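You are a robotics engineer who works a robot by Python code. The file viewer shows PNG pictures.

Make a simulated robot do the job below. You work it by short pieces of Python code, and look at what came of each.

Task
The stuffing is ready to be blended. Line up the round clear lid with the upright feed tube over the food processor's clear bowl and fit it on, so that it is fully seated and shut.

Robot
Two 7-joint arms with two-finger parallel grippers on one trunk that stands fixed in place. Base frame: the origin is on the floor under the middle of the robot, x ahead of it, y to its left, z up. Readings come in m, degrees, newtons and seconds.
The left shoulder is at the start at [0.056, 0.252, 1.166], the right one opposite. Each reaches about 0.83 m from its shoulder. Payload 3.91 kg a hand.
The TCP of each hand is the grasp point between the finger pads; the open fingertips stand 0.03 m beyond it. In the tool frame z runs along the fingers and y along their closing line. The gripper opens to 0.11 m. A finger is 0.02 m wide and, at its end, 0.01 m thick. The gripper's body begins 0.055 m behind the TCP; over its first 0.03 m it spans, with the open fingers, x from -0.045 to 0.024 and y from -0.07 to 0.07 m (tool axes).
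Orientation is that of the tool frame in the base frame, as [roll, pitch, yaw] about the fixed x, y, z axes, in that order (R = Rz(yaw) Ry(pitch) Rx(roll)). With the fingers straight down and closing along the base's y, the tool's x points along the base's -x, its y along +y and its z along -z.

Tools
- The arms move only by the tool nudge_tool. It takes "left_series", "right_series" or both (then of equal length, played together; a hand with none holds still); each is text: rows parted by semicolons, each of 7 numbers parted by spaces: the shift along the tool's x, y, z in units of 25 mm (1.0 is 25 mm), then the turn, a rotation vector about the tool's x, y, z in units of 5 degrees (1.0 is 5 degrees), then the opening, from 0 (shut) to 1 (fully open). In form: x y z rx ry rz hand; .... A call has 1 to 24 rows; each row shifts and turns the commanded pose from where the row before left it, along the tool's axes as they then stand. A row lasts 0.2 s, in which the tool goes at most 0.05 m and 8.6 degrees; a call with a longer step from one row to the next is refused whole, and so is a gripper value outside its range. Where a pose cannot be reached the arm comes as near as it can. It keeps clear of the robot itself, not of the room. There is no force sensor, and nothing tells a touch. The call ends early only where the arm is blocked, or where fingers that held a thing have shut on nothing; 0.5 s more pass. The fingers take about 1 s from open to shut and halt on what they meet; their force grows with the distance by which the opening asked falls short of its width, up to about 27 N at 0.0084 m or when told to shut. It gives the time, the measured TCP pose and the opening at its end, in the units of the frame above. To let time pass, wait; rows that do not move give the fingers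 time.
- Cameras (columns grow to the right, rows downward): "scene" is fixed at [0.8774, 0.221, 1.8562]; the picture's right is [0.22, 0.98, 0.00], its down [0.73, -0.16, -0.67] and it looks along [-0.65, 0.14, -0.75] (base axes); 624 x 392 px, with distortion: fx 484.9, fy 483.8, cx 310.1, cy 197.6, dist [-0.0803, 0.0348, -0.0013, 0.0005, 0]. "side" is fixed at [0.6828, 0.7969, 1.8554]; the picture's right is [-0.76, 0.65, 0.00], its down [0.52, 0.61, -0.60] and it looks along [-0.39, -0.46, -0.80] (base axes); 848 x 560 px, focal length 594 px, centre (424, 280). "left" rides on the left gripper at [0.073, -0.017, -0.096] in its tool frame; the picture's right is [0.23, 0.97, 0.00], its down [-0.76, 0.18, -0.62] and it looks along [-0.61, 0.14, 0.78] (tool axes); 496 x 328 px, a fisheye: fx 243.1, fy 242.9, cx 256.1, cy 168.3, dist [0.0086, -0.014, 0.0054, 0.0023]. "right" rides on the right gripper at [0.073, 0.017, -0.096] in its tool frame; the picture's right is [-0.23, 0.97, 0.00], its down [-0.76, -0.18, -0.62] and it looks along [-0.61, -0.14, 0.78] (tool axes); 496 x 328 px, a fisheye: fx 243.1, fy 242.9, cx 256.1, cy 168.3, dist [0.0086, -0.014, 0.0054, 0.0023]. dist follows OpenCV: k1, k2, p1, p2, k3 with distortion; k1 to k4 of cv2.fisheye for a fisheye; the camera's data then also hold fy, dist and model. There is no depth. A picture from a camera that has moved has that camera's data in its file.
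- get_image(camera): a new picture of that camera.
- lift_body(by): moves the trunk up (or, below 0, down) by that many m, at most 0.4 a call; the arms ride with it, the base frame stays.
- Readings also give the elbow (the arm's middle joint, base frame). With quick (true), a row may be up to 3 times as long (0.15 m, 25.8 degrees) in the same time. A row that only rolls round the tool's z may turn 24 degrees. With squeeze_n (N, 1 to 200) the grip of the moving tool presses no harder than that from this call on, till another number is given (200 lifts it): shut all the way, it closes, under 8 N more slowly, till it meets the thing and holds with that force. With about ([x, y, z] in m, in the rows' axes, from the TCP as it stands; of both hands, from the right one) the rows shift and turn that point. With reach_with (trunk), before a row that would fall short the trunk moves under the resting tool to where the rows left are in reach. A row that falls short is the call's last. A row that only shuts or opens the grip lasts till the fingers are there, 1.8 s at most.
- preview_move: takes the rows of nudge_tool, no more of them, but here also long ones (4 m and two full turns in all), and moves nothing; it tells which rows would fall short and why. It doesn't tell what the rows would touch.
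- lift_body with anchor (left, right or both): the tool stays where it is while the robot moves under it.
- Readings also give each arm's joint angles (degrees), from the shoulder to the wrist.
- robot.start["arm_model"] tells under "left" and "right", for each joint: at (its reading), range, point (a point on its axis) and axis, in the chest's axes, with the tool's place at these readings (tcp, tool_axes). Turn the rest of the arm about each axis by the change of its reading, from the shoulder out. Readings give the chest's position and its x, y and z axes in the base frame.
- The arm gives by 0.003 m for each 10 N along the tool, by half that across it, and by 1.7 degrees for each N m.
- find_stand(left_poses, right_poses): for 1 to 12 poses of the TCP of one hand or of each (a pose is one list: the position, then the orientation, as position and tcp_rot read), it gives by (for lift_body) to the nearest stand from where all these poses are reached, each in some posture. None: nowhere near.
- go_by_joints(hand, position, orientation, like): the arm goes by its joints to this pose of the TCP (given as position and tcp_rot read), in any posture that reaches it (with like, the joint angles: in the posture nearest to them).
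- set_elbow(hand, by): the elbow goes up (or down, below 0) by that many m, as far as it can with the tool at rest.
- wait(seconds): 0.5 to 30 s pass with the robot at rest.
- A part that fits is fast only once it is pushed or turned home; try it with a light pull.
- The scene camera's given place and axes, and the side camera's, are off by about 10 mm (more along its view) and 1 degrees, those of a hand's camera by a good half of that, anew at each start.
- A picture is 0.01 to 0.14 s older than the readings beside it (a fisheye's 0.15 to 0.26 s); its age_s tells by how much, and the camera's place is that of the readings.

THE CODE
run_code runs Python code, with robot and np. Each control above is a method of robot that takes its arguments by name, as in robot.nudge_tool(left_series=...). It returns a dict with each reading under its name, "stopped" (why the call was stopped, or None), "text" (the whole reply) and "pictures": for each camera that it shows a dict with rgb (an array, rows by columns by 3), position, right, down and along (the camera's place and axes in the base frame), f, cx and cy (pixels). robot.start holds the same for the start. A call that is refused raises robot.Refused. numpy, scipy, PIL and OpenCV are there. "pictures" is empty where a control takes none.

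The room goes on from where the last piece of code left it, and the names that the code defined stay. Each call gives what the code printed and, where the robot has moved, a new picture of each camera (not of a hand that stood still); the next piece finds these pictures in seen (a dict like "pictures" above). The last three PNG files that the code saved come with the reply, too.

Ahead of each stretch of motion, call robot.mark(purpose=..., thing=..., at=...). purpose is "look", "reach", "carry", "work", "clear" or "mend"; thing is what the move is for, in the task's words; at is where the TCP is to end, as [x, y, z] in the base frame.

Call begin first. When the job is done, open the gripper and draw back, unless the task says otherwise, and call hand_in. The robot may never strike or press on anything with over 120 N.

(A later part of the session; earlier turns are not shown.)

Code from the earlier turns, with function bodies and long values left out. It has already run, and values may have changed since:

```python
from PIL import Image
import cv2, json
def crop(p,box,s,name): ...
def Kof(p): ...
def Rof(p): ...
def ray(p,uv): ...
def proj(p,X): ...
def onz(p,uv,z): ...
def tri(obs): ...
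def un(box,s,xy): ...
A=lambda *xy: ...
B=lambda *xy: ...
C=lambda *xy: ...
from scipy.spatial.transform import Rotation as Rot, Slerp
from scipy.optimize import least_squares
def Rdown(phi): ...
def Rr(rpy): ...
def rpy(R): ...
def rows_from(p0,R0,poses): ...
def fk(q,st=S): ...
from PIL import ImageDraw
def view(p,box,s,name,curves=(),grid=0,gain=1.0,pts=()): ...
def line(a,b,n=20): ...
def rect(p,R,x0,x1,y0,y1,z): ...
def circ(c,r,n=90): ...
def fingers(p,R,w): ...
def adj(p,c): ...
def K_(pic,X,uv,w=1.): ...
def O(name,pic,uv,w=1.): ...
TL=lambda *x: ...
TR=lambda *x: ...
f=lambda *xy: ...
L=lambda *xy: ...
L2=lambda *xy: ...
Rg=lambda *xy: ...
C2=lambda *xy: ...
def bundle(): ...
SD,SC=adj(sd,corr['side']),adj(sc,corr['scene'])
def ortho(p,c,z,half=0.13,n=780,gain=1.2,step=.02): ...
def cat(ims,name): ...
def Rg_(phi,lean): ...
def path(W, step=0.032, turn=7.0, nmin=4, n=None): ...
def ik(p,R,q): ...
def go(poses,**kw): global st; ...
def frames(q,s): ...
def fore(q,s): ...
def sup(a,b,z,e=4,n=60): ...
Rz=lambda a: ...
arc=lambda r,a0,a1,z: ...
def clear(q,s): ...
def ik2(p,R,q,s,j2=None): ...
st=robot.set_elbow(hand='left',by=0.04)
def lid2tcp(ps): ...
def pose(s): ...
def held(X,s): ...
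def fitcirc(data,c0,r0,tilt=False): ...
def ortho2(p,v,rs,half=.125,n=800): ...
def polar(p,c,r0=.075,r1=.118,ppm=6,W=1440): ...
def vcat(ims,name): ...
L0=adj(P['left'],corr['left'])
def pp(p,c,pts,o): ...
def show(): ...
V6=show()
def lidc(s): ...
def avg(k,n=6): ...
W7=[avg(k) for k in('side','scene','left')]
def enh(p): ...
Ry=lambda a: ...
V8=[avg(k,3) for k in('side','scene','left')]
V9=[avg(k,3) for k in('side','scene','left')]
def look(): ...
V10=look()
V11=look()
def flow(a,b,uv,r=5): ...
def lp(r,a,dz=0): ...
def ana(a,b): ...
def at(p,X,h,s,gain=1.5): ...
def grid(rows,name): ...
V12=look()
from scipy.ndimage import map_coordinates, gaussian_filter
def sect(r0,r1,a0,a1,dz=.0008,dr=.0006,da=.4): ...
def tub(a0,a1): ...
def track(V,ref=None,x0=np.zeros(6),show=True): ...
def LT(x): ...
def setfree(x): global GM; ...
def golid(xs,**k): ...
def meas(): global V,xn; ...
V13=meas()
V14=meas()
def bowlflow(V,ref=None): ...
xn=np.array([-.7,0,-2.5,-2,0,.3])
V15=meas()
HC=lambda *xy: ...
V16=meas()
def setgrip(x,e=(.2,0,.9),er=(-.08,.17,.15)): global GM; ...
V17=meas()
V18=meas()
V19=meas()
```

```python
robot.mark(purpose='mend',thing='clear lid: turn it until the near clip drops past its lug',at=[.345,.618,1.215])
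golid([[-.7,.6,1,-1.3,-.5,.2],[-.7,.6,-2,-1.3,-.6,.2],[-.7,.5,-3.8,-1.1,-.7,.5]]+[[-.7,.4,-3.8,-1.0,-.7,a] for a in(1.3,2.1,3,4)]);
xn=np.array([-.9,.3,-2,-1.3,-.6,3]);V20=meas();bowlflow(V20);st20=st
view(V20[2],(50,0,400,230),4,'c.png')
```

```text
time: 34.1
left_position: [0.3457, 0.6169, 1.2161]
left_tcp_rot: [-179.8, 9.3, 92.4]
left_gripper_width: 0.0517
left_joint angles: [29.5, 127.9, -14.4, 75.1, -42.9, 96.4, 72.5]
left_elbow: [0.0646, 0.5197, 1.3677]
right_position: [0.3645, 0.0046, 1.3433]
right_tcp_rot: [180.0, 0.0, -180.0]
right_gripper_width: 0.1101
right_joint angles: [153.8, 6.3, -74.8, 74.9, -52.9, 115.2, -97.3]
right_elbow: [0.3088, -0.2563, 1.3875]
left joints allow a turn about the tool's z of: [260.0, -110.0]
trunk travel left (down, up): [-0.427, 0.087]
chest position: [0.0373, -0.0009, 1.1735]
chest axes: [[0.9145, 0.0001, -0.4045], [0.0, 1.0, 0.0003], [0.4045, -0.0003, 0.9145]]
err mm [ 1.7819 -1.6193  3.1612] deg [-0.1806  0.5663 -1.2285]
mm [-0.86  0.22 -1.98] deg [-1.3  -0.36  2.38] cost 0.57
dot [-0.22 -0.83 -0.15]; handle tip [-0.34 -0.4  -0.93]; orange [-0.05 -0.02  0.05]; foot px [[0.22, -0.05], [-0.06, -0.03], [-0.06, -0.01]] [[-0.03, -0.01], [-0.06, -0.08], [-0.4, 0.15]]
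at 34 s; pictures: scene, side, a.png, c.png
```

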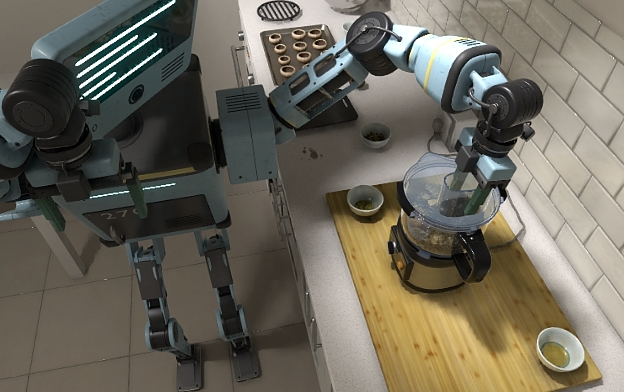

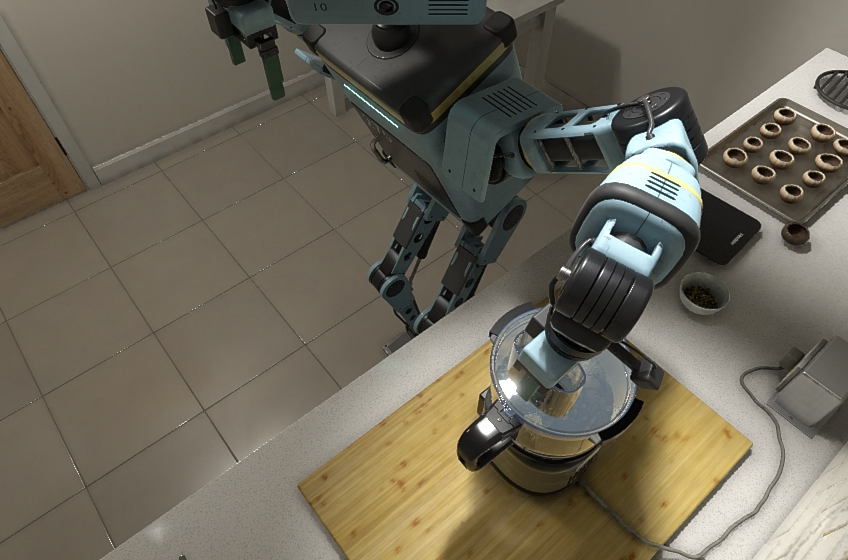

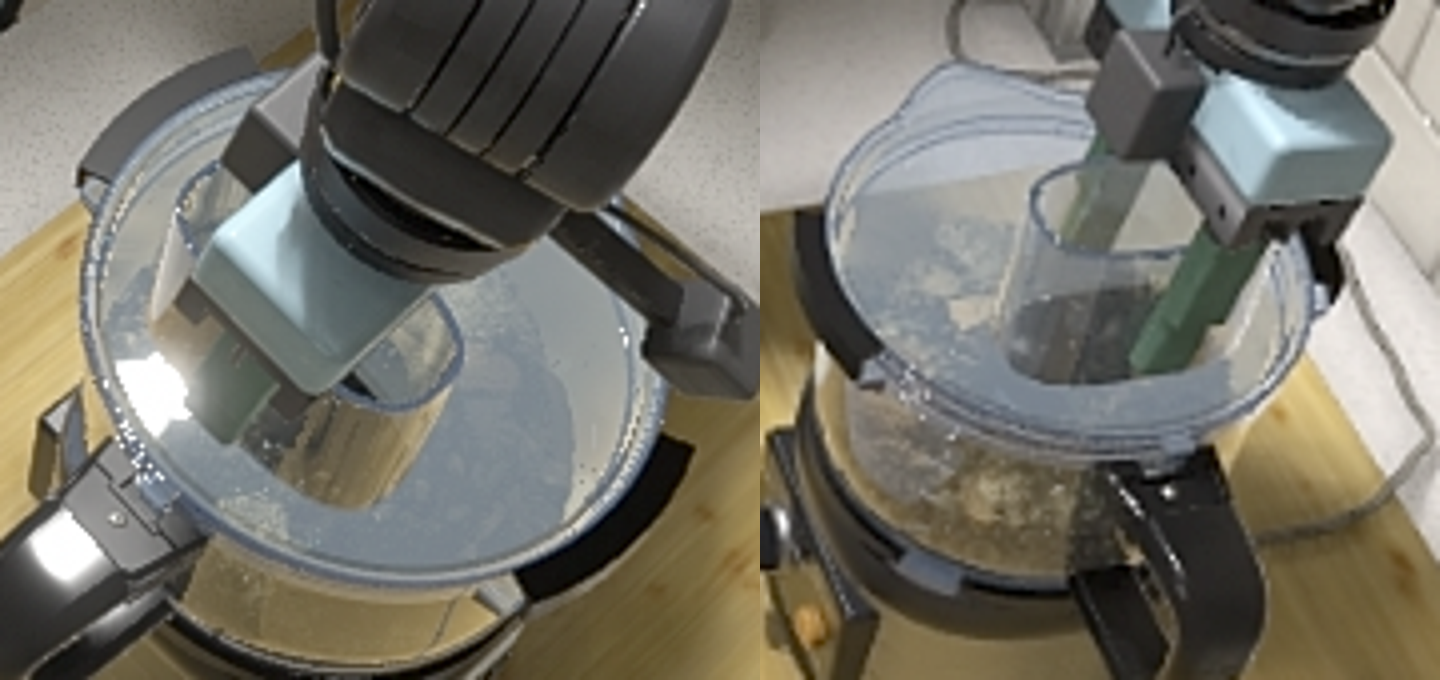

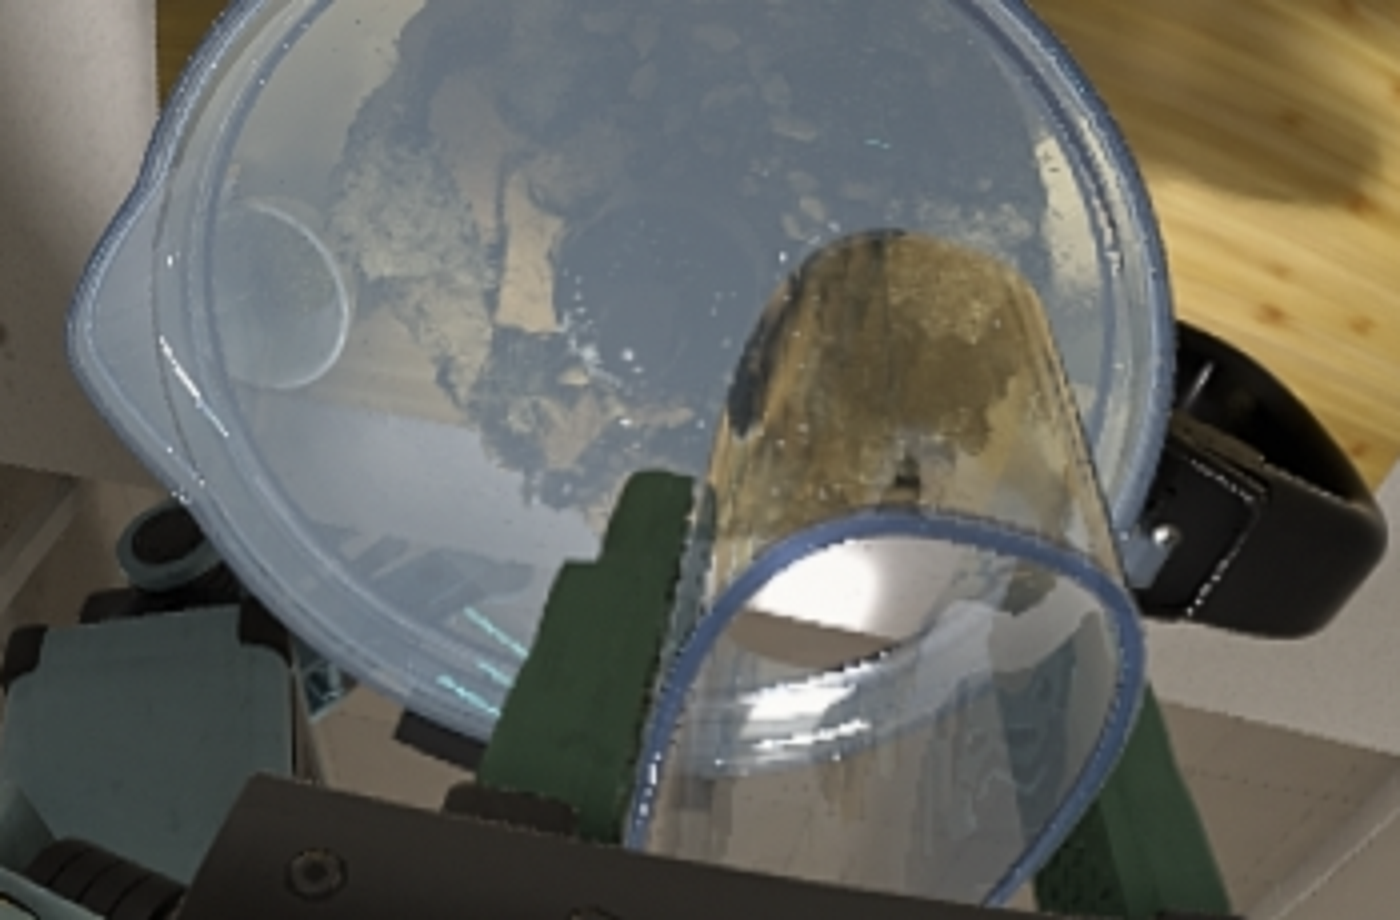

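```python
V20=[avg(k,8) for k in('side','scene','left')]
X=[.401,.612,1.160]
grid([[at(W[0],X,16,12) for W in(V6,V10,V18,V20)],[at(W[1],X,16,12,2) for W in(V6,V10,V18,V20)],[at(W[2],X,16,12,2) for W in(V6,V10,V18,V20)]],'a.png')
cat([ortho(SD,(.30,.70),1.159,.06,720,step=.01),ortho(SD,(.30,.527),1.159,.06,720,step=.01)],'b.png')
cat([ortho(SC,(.30,.70),1.159,.06,720,step=.01),ortho(L0,(.30,.527),1.159,.06,720,step=.01)],'c.png')
```

```text
at 34 s; pictures: a.png, b.png, c.png
```

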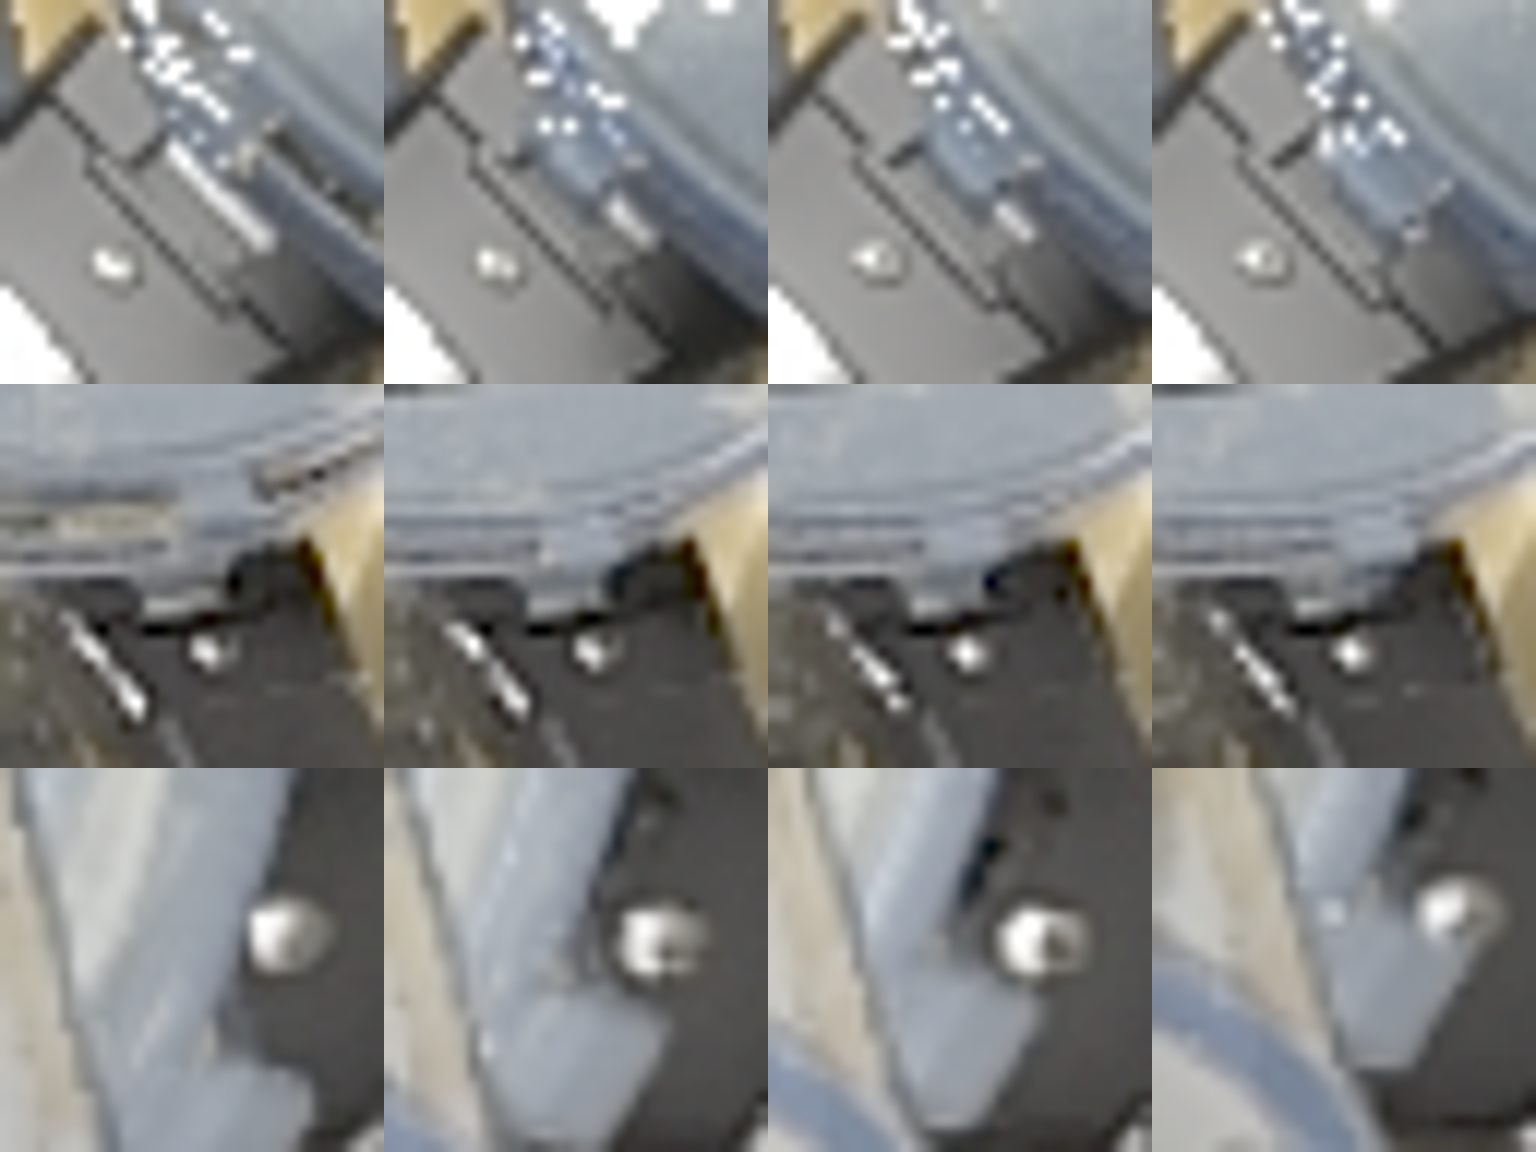

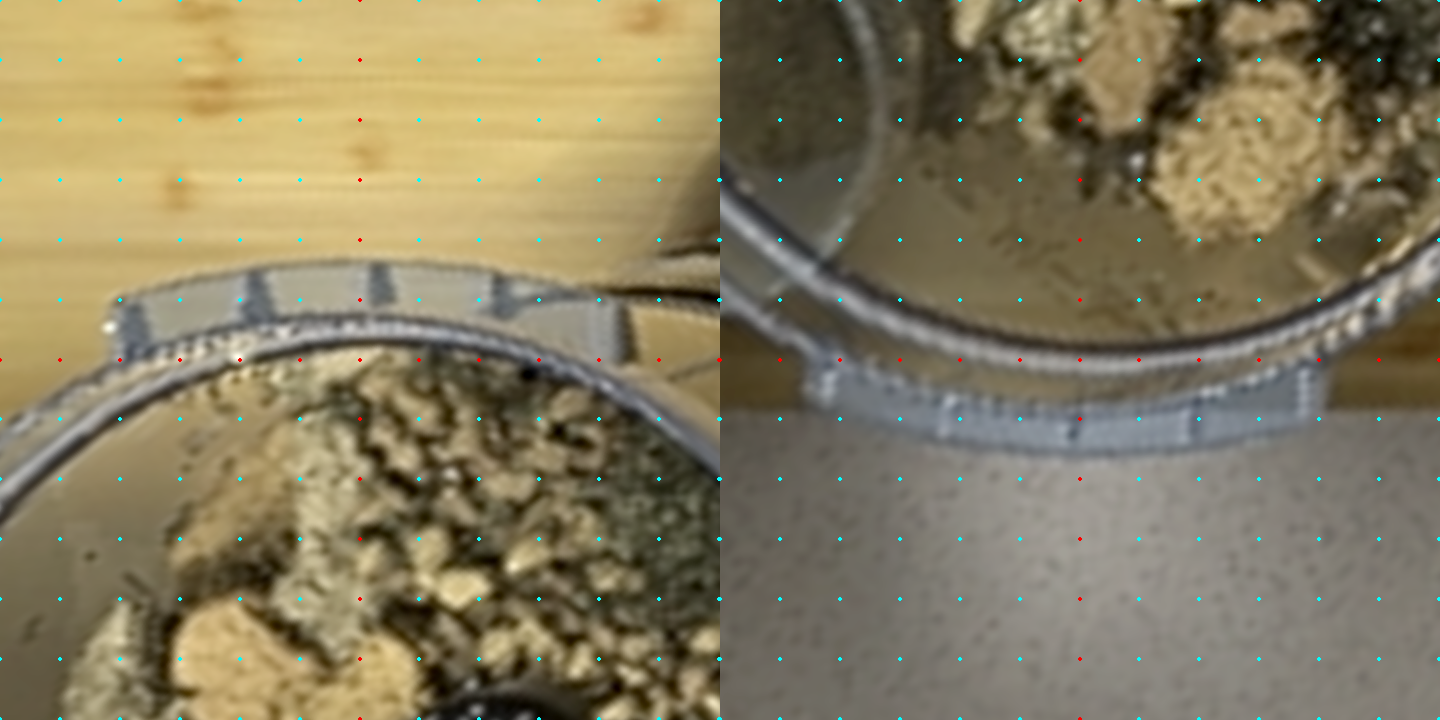

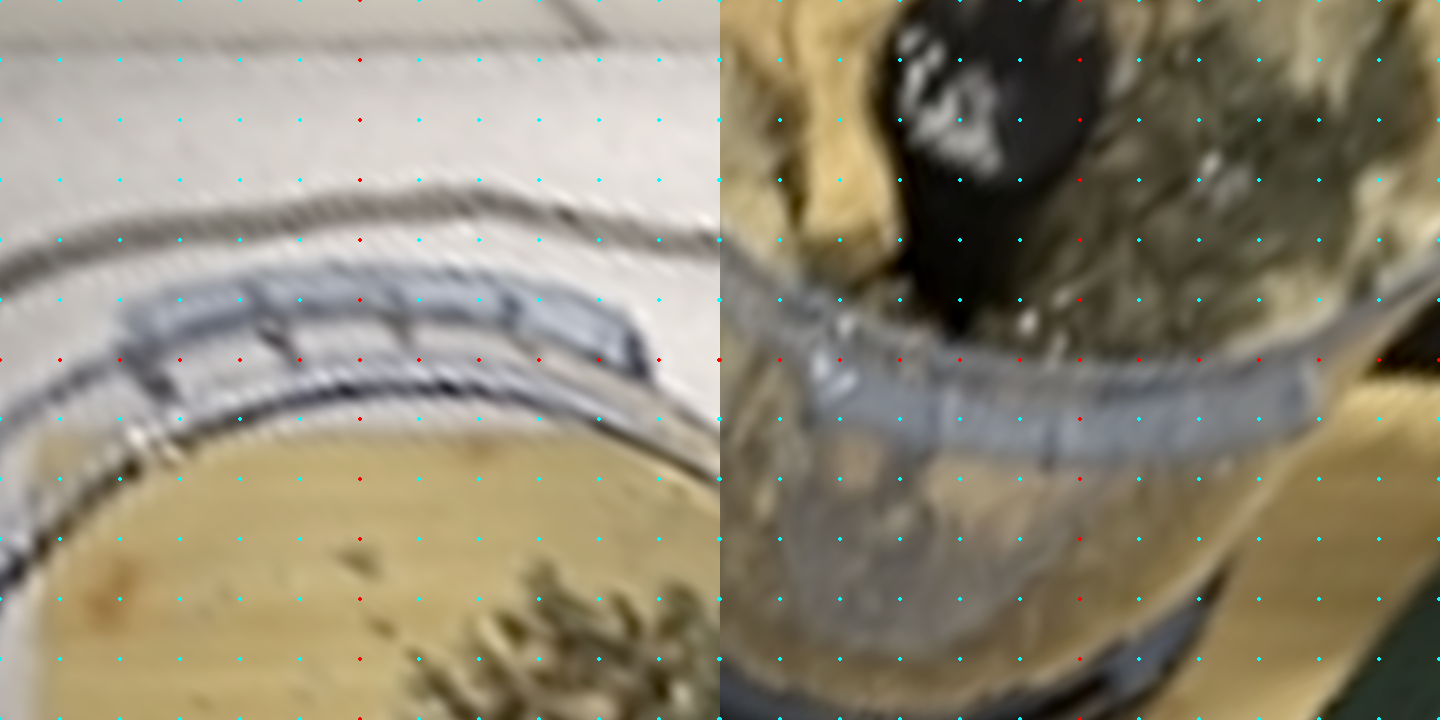

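```python
robot.mark(purpose='mend',thing='clear lid: turn it back in line with the bowl',at=[.345,.616,1.216])
golid([[-.7,.3,-3,-1.2,-.7,2.5],[-.7,-.1,-2.8,-1.3,-.7,1.3],[-.7,-.5,-2.8,-1.3,-.7,.3]]);
xn=np.array([-.9,.3,-2,-1.3,-.6,1]);V21=meas();bowlflow(V21);st21=st
```

```text
time: 35.0
left_position: [0.344, 0.6158, 1.2157]
left_tcp_rot: [180.0, 9.2, 91.2]
left_gripper_width: 0.0516
left_joint angles: [29.5, 127.9, -14.2, 75.4, -43.0, 96.5, 71.9]
left_elbow: [0.0636, 0.5194, 1.3656]
right_position: [0.3648, 0.0055, 1.3435]
right_tcp_rot: [180.0, 0.0, -180.0]
right_gripper_width: 0.1101
right_joint angles: [153.8, 6.3, -74.8, 74.9, -52.9, 115.2, -97.3]
right_elbow: [0.306, -0.2598, 1.3871]
left joints allow a turn about the tool's z of: [250.0, -120.0]
trunk travel left (down, up): [-0.427, 0.087]
chest position: [0.0373, -0.0004, 1.1735]
chest axes: [[0.9146, -0.0001, -0.4044], [0.0, 1.0, -0.0002], [0.4044, 0.0002, 0.9146]]
err mm [-0.0915  0.7876  1.7443] deg [0.2232 0.4138 1.3044]
mm [-0.6  -0.3  -1.94] deg [-1.19 -0.34  1.34] cost 0.37
dot [ 0.28 -3.13  0.3 ]; handle tip [ 0.06 -3.78 -0.39]; orange [ 0.13 -0.14  0.29]; foot px [[0.09, -0.07], [-0.06, -0.02], [-0.26, 0.05]] [[-0.09, -0.02], [-0.13, -0.03], [-1.28, 0.64]]
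at 36 s; pictures: scene, side, a.png
```

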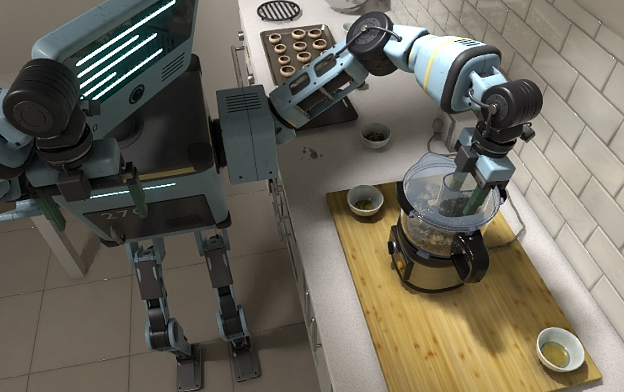

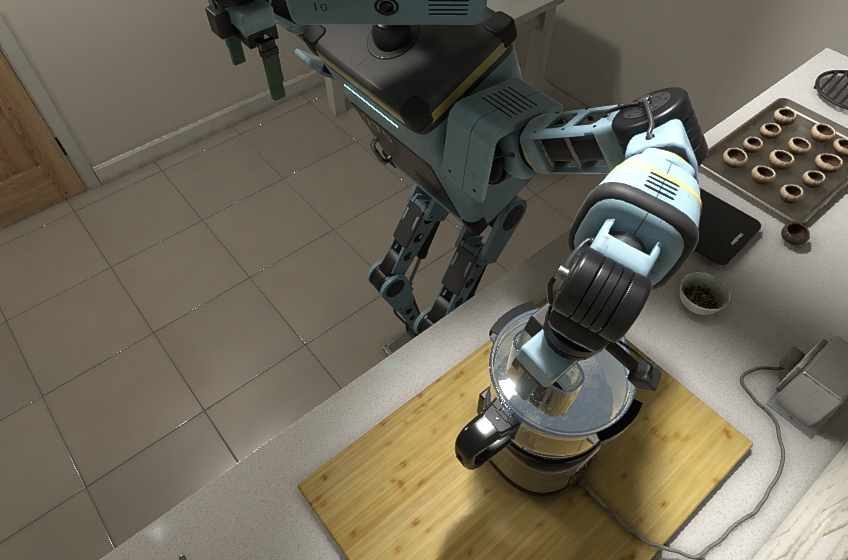

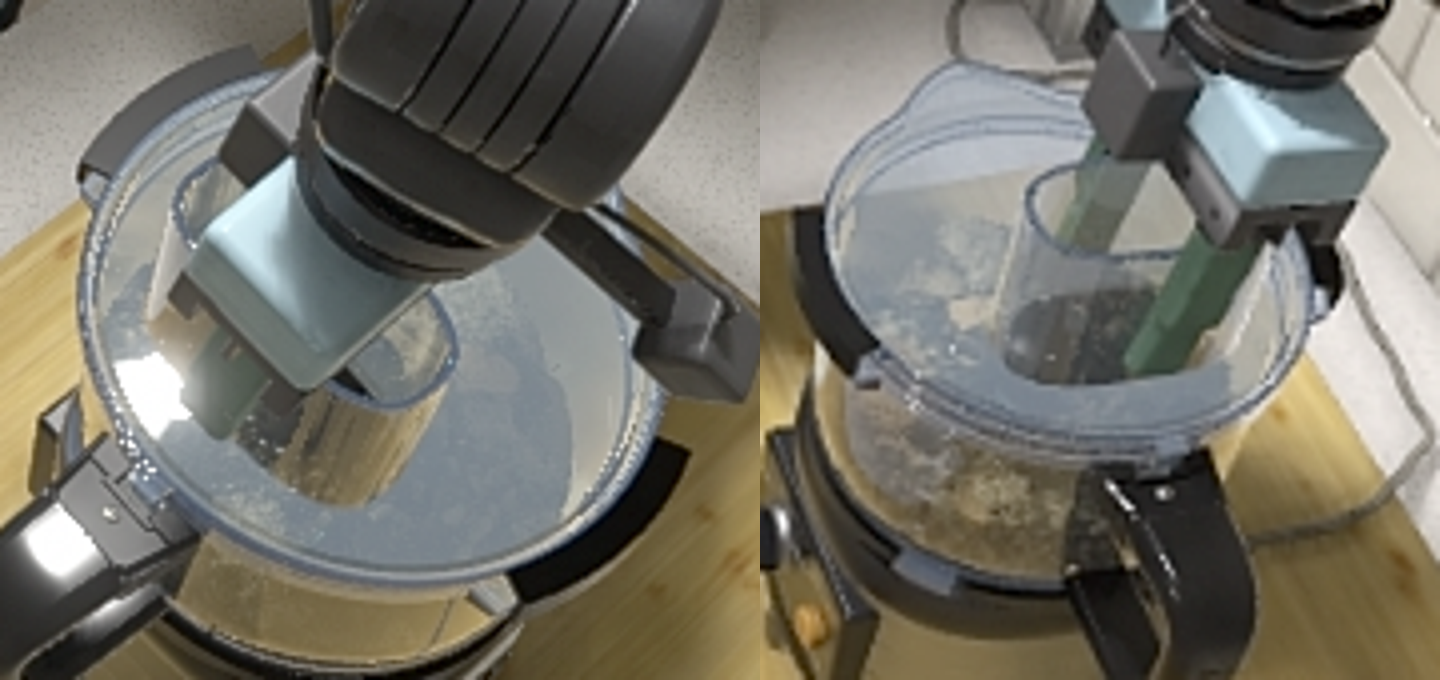

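```python
golid([[-.6,.3,-1.5,-1.4,-.6,.5],[-.5,.8,-.6,-1.5,-.6,.3]]);
xn=np.array([-.9,.3,-2,-1.3,-.6,.6]);V22=meas();bowlflow(V22);st22=st
```

```text
time: 37.4
left_position: [0.3454, 0.6165, 1.2167]
left_tcp_rot: [179.9, 9.6, 90.7]
left_gripper_width: 0.0516
left_joint angles: [29.4, 127.7, -14.0, 75.0, -42.9, 96.8, 71.2]
left_elbow: [0.0677, 0.5198, 1.3673]
right_position: [0.3648, 0.005, 1.3436]
right_tcp_rot: [180.0, 0.0, -180.0]
right_gripper_width: 0.1101
right_joint angles: [153.9, 6.3, -74.8, 74.9, -52.9, 115.2, -97.3]
right_elbow: [0.306, -0.2598, 1.3871]
left joints allow a turn about the tool's z of: [250.0, -120.0]
trunk travel left (down, up): [-0.427, 0.087]
chest position: [0.0373, -0.0009, 1.1734]
chest axes: [[0.9145, 0.0001, -0.4045], [0.0, 1.0, 0.0002], [0.4045, -0.0002, 0.9145]]
err mm [1.028  0.0275 0.6275] deg [0.0264 0.214  0.8214]
mm [-0.53  0.01 -1.36] deg [-1.47 -0.64  0.89] cost 0.31
dot [ 0.35 -3.42  0.51]; handle tip [ 0.12 -4.52 -0.16]; orange [ 0.04 -0.17  0.16]; foot px [[0.03, -0.08], [-0.06, -0.03], [-0.27, 0.01]] [[-0.06, -0.01], [-0.13, -0.02], [-1.43, 0.71]]
at 38 s; pictures: scene, side, a.png
```

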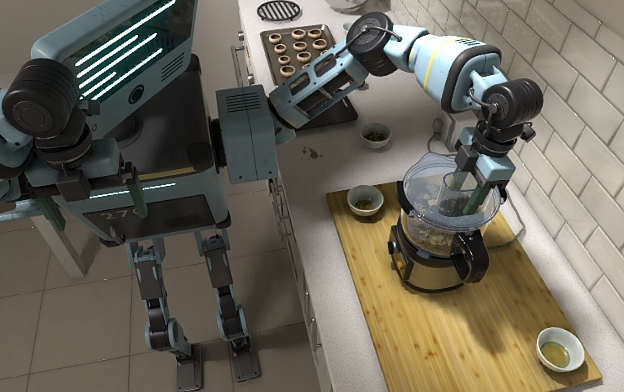

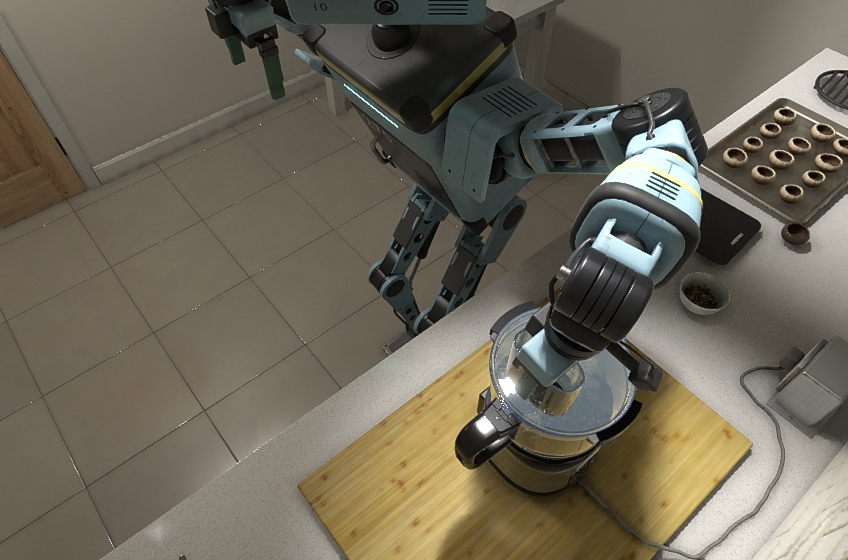

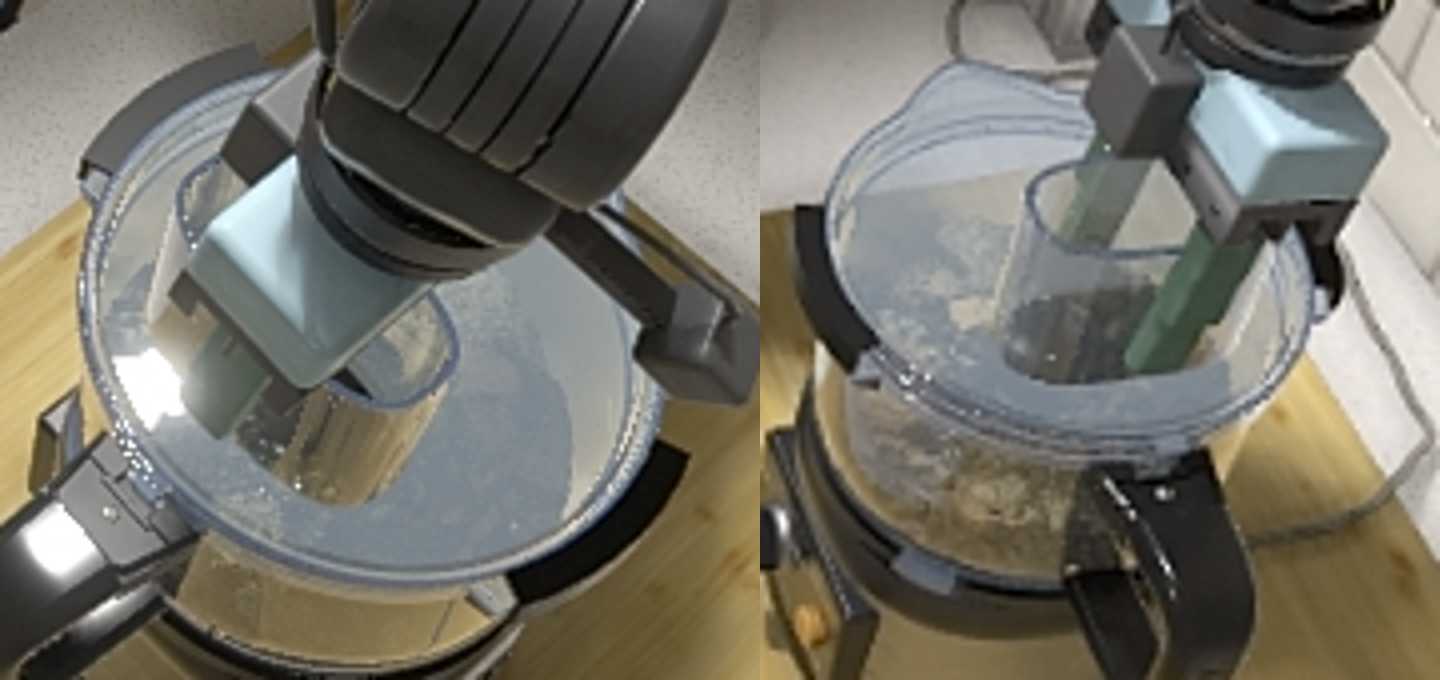

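```python
ALL={6:V6,7:W7,8:V8,9:V9,10:V10,11:V11,12:V12,13:V13,14:V14,15:V15,16:V16,17:V17,18:V18,19:V19,20:V20,21:V21,22:V22}
ref=V10[2]
def strip(img,a0,a1,z,r0=.083,r1=.099,ppm=20,w=80,c=(.2985,.6133)):
    T,R=np.meshgrid(np.radians(np.linspace(a0,a1,w)),np.arange(r1,r0,-.001/ppm))
    u=proj(ref,np.c_[c[0]+(R*np.cos(T)).ravel(),c[1]+(R*np.sin(T)).ravel(),np.full(T.size,z)]).astype(np.float32).reshape(*T.shape,2)
    a=cv2.remap(img,u[...,0],u[...,1],cv2.INTER_CUBIC);a[:,-2:]=0;a[::ppm*2,:4]=[255,0,0];return a
def lab(a,t):
    im=Image.fromarray(a);ImageDraw.Draw(im).text((10,2),str(t),fill='red');return im
grid([[lab(strip(enh(W[2])['rgb'],a0,a1,1.16),n) for n,W in ALL.items()] for a0,a1 in[(20,32),(48,58),(136,150)]],'a.png')
```

```text
at 38 s; pictures: a.png
```

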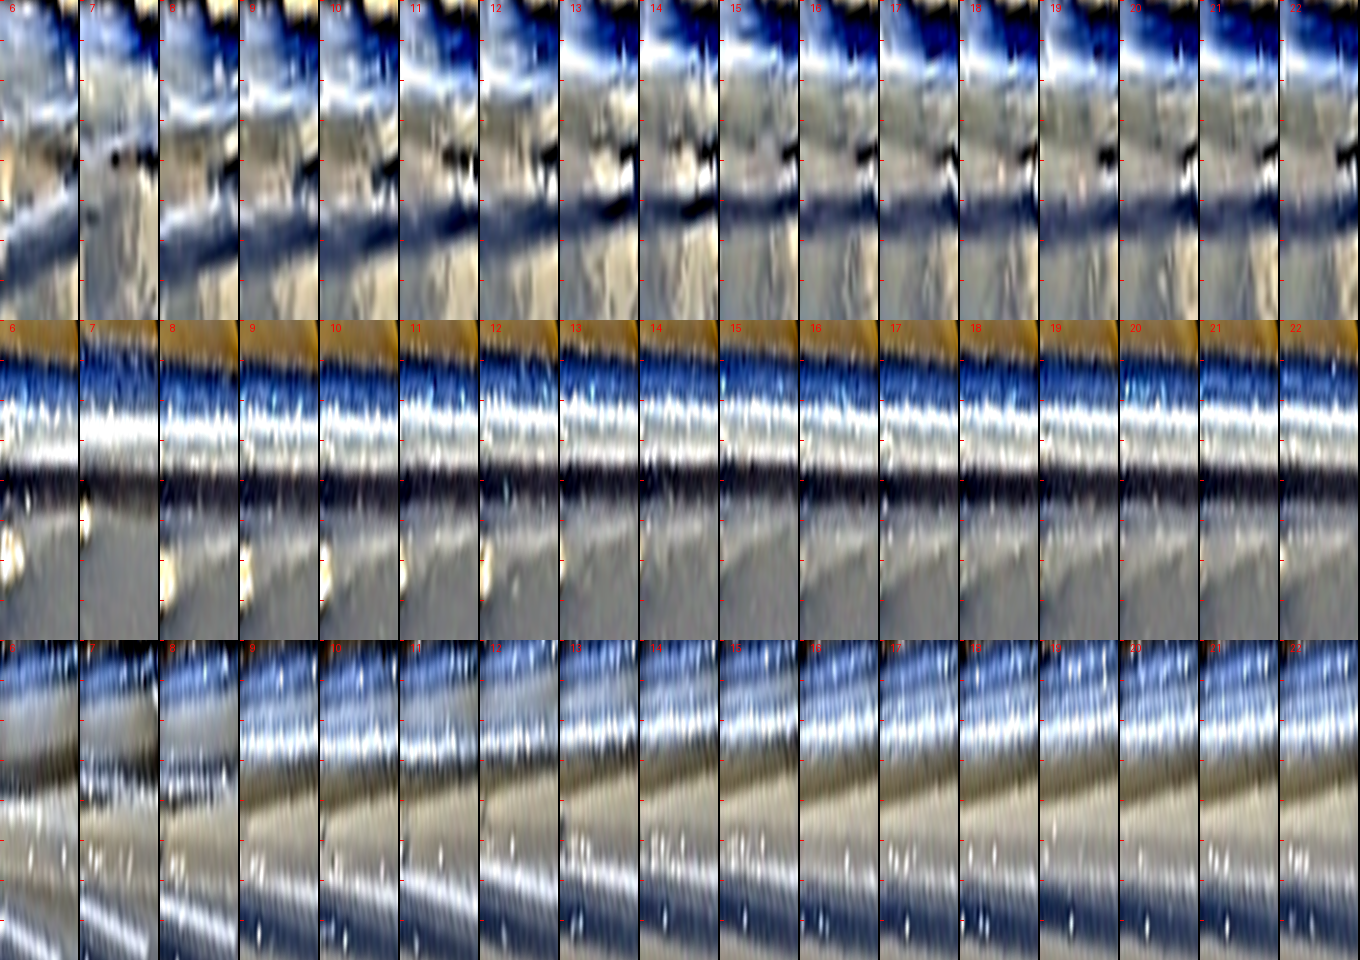

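```python
robot.mark(purpose='mend',thing='clear lid: turn the bowl back and free the wedged side',at=[.345,.616,1.221])
golid([[-.4,.6,-1,-1.4,-.6,a] for a in(1.2,2.2,3.3,3.3)]+[[-.4,.6,.5,-1.0,-.6,3],[-.4,.5,2,-.4,-.5,2.6],[-.4,.4,3,.2,-.4,2.4]]);
xn=np.array([-.7,.3,1,-.7,-.6,2.3]);V23=meas();bowlflow(V23);st23=st
```

```text
time: 39.5
left_position: [0.3452, 0.6164, 1.2198]
left_tcp_rot: [180.0, 8.5, 92.1]
left_gripper_width: 0.0516
left_joint angles: [29.5, 128.6, -14.3, 75.4, -43.2, 96.2, 72.5]
left_elbow: [0.065, 0.5172, 1.3671]
right_position: [0.365, 0.0053, 1.3434]
right_tcp_rot: [180.0, 0.1, -180.0]
right_gripper_width: 0.1101
right_joint angles: [153.8, 6.3, -74.8, 74.9, -52.9, 115.2, -97.3]
right_elbow: [0.306, -0.2598, 1.3871]
left joints allow a turn about the tool's z of: [250.0, -110.0]
trunk travel left (down, up): [-0.427, 0.087]
chest position: [0.0384, -0.0011, 1.1731]
chest axes: [[0.9146, 0.0002, -0.4045], [-0.0001, 1.0, 0.0003], [0.4045, -0.0003, 0.9146]]
err mm [0.6219 0.0709 0.2408] deg [-0.5676  0.0883  0.1041]
mm [-0.67  0.25  1.57] deg [-0.27 -0.41  2.28] cost 0.38
dot [ 0.17 -1.68 -0.32]; handle tip [ 1.18 -2.12  2.6 ]; orange [-0.06 -0.16  0.15]; foot px [[0.06, -0.07], [0.01, 0.05], [-0.21, -0.05]] [[-0.14, -0.01], [-0.12, 0.01], [-0.89, 0.43]]
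at 40 s; pictures: scene, side, a.png
```

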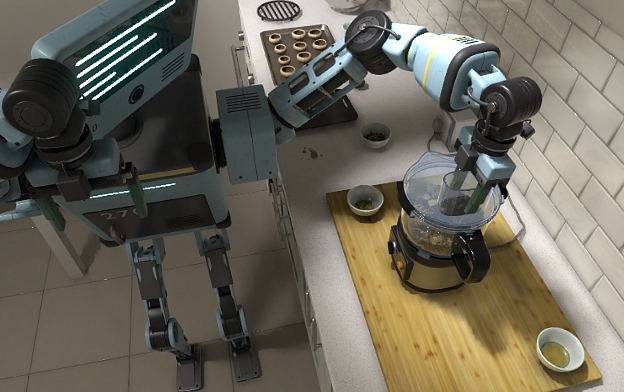

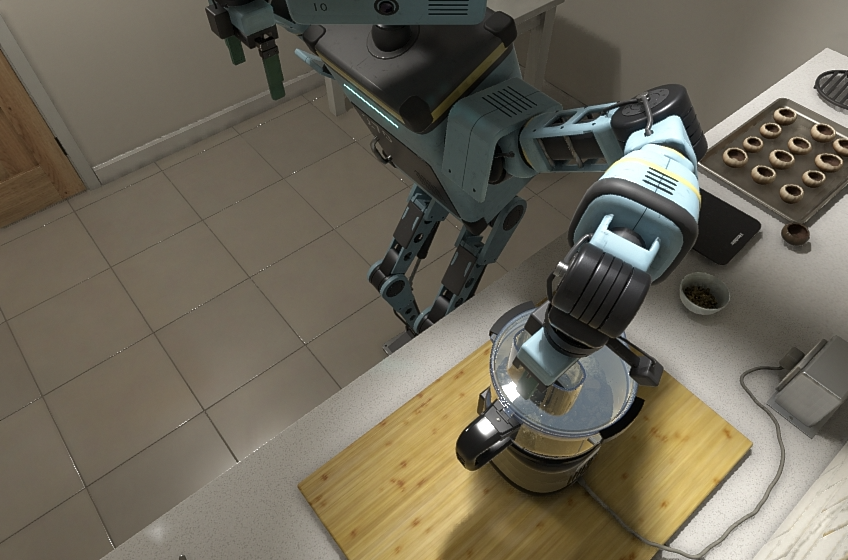

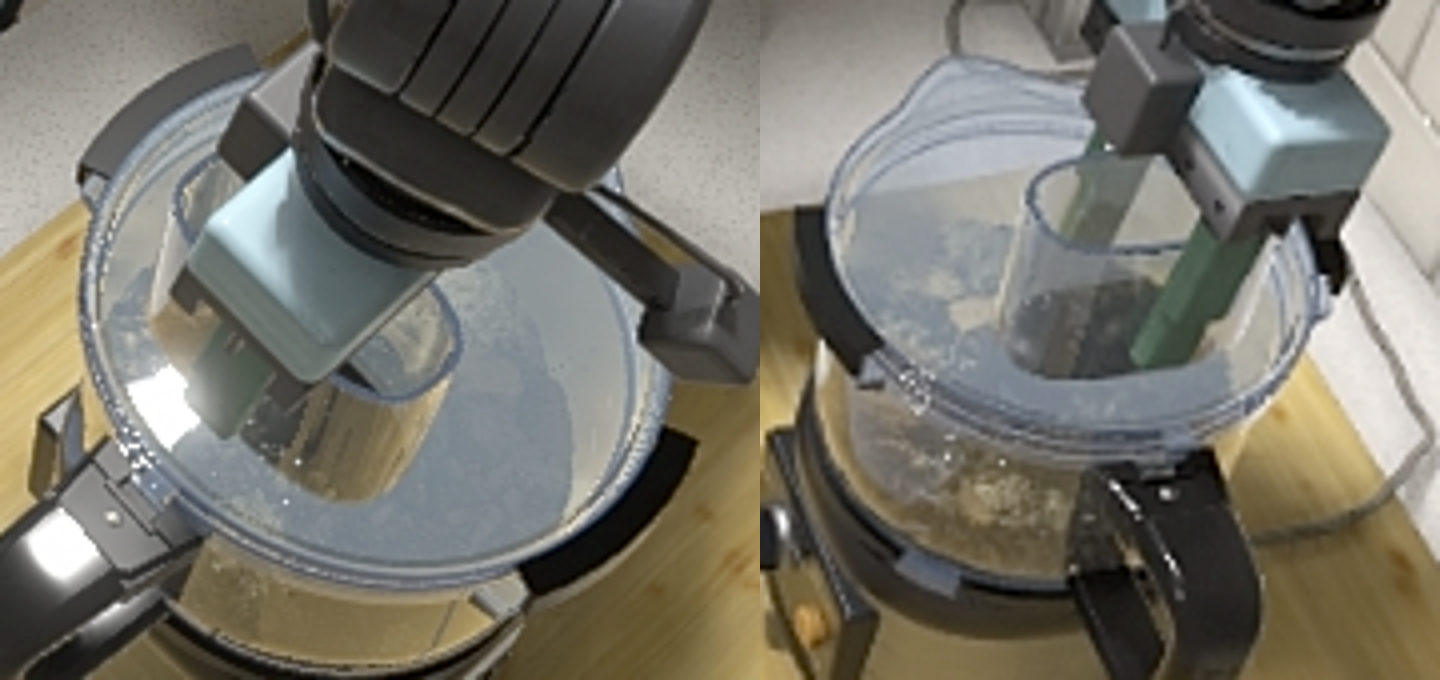

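```python
CB=np.array([.3,.6133,1.16])
def patch(x0,x1,y0,y1,z,d=.001):
    X,Y=np.meshgrid(np.arange(x0,x1,d),np.arange(y0,y1,d));return np.c_[X.ravel(),Y.ravel(),np.full(X.size,z)]-CB
def pix(i,u0,u1,v0,v1,z):
    U,W=np.meshgrid(np.arange(u0,u1,.7),np.arange(v0,v1,.7));return i,onz(V9[i],np.c_[U.ravel(),W.ravel()],z)-CB
REGB=[(0,patch(.405,.421,.589,.598,1.155)),(0,patch(.405,.421,.626,.634,1.155)),(0,patch(.404,.416,.600,.622,1.156)),pix(0,455,463,438,462,1.125),pix(0,462,484,464,474,1.09),
      pix(1,462,487,276,286,1.08),pix(1,487,495,248,270,1.125),pix(1,468,477,234,242,1.156),pix(1,408,434,246,260,1.05),pix(0,530,575,452,461,1.055),(0,sect(.097,.105,58,65,-.003))]
REGS=[pix(1,384,412,236,282,.99),pix(0,475,487,390,412,1.0)]
def track2(V,regs,dofs,ref=None,w=.3):
    ref=ref or V9;x=np.zeros(len(dofs))
    for sg in(1.5,.7):
        g=lambda p:gaussian_filter(cv2.cvtColor(p['rgb'],cv2.COLOR_RGB2GRAY).astype(float),sg)
        I0=[g(p) for p in ref[:2]];I1=[g(p) for p in V[:2]]
        def smp(I,i,X):
            u=proj(ref[i],X);v=map_coordinates(I[i],[u[:,1],u[:,0]],order=1);return (v-v.mean())/(v.std()+3)/np.sqrt(len(v))
        T0=[smp(I0,i,X+CB) for i,X in regs]
        def res(x):
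            f=np.zeros(6);f[dofs]=x;R=Rot.from_rotvec(f[3:],degrees=True).as_matrix();return np.concatenate([smp(I1,i,X@R.T+CB+f[:3]/1000)-t for (i,X),t in zip(regs,T0)])
        def jac(x): return np.array([(res(x+d*.1)-res(x-d*.1))/.2 for d in np.eye(len(x))]).T
        s=least_squares(res,x,jac=jac);x=s.x
    return np.round(x,2)
ALL[23]=V23
for n,W in [(0,[SD,SC])]+list(ALL.items()): print(n,'bowl',track2(W,REGB,[0,1,5]),'base',track2(W,REGS,[0,1]))
view(ana(V9[0],V23[0]),(450,290,660,505),5.5,'a.png',[(X[::15]+CB,'yellow') for i,X in REGB if i==0],gain=1.5);view(ana(V9[1],V22[1]),(380,140,520,305),7,'b.png',gain=1.7)
```

```text
0 bowl [ 0.09 -0.08  0.09] base [ 0.35 -0.13]
6 bowl [0.05 0.04 0.03] base [0.05 0.  ]
7 bowl [-0.03 -0.02  0.02] base [-0. -0.]
8 bowl [-0.    0.02 -0.01] base [-0.   -0.01]
9 bowl [0. 0. 0.] base [0. 0.]
10 bowl [-0.   -0.05  0.01] base [-0.02 -0.01]
11 bowl [-0.07 -0.05 -0.02] base [-0.01 -0.03]
12 bowl [-0.07 -0.04 -0.02] base [-0.01 -0.03]
13 bowl [-0.11  0.06 -0.04] base [-0.02 -0.02]
14 bowl [-0.34 -1.52  0.01] base [ 0.05 -0.44]
15 bowl [-0.08 -0.02 -0.07] base [-0.02 -0.02]
16 bowl [-0.23 -0.53 -0.14] base [-0.01 -0.15]
17 bowl [-0.2  -0.22 -0.22] base [-0.02 -0.06]
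18 bowl [-0.2  -0.22 -0.22] base [-0.03 -0.06]
19 bowl [-0.22 -0.35 -0.25] base [-0.04 -0.08]
20 bowl [-0.23 -0.21 -0.21] base [-0.05 -0.05]
21 bowl [ 0.02 -0.59 -1.24] base [-0.18 -0.29]
22 bowl [ 0.07 -0.45 -1.54] base [-0.2  -0.31]
23 bowl [ 0.3   0.18 -0.96] base [-0.14 -0.22]
at 40 s; pictures: a.png, b.png
```

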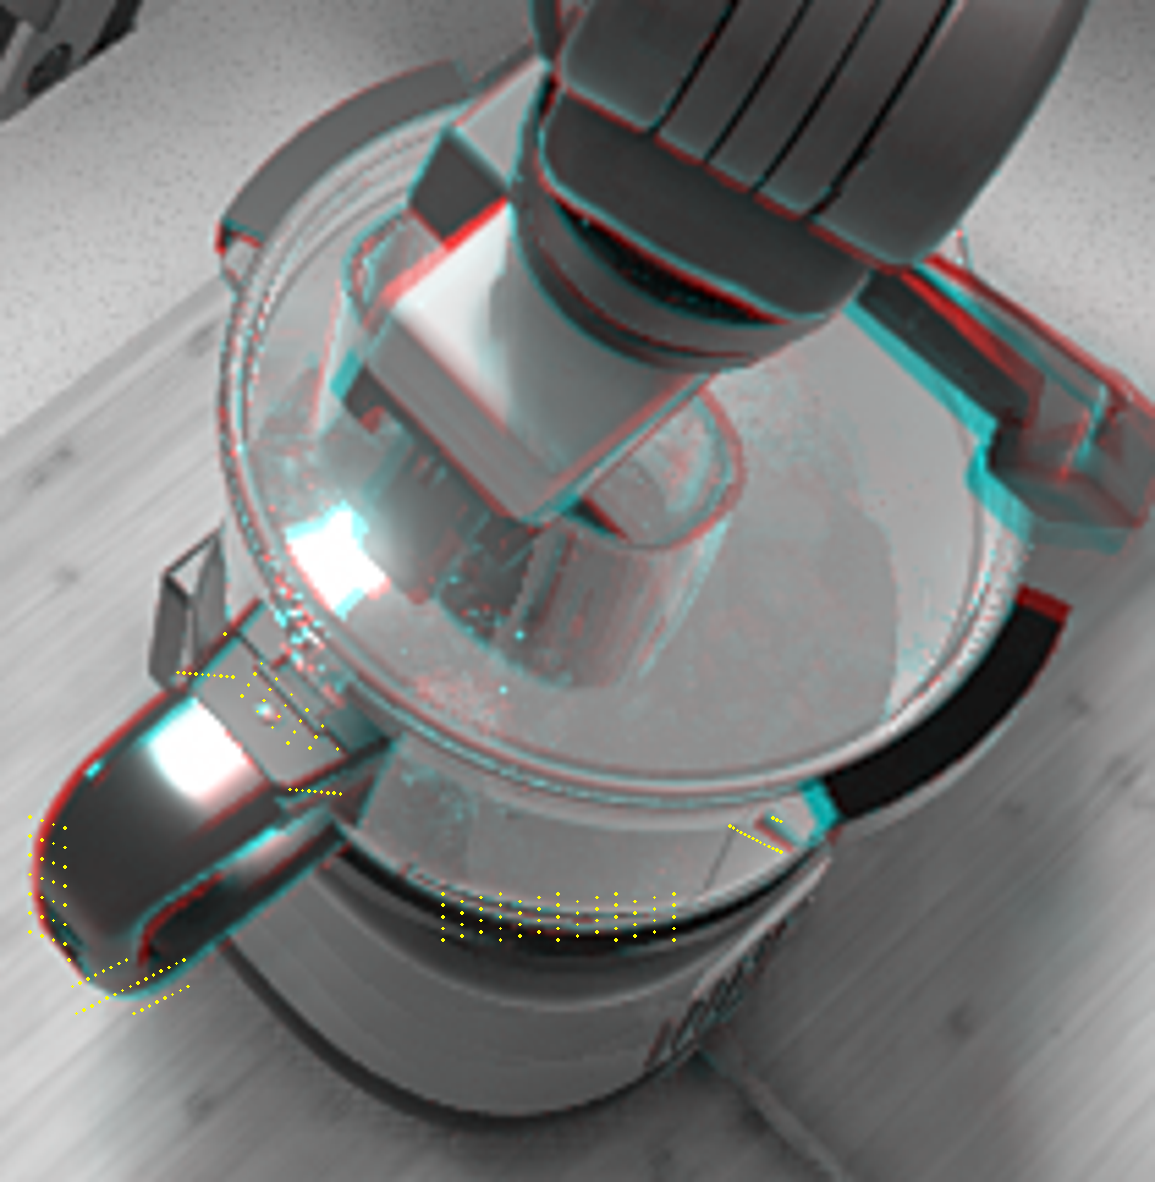

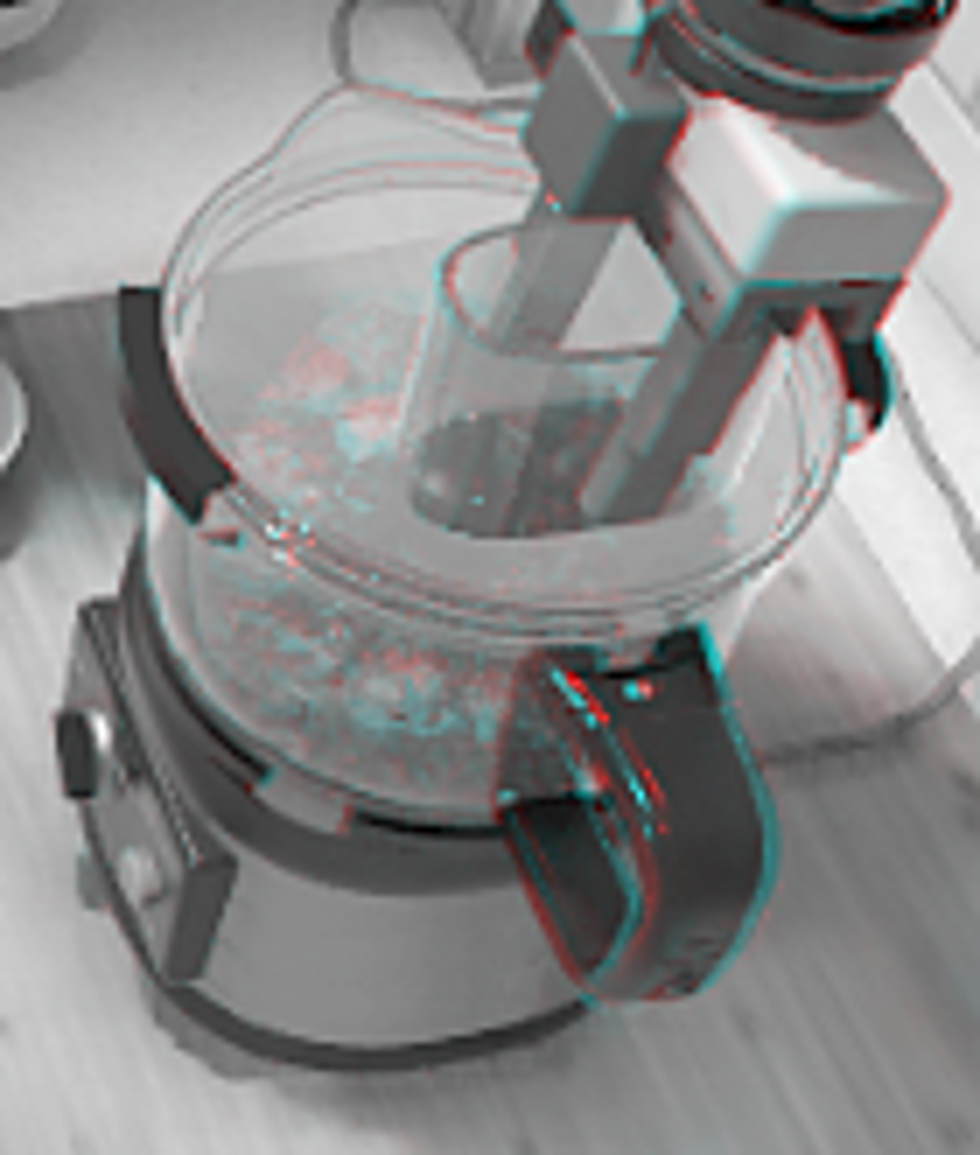

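```python
for n in(14,18,22,23): print(n,track2(ALL[n],REGB,[0,1,2,3,4,5]))
vcat([polar(W[i],[.2997,.6133,1.1606],r0=.085,r1=.115,ppm=6) for i in(0,1) for W in (V12,V22,V23)],'b.png')
grid([[lab(strip(enh(ALL[n][2])['rgb'],a0,a1,1.16,w=160),n) for n in(8,10,11,12,13,18,22,23)] for a0,a1 in[(20,32),(48,58),(136,150)]],'a.png')
view(ana(V12[1],V23[1]),(380,140,520,305),7,'c.png',gain=1.7)
```

```text
14 [-0.23 -1.45  0.18  0.25 -0.02 -0.05]
18 [-0.48 -0.25 -0.63  0.15 -0.04 -0.26]
22 [ 0.09 -0.46 -0.   -0.   -0.04 -1.53]
23 [ 0.11  0.12 -0.5   0.   -0.08 -0.95]
at 40 s; pictures: b.png, a.png, c.png
```

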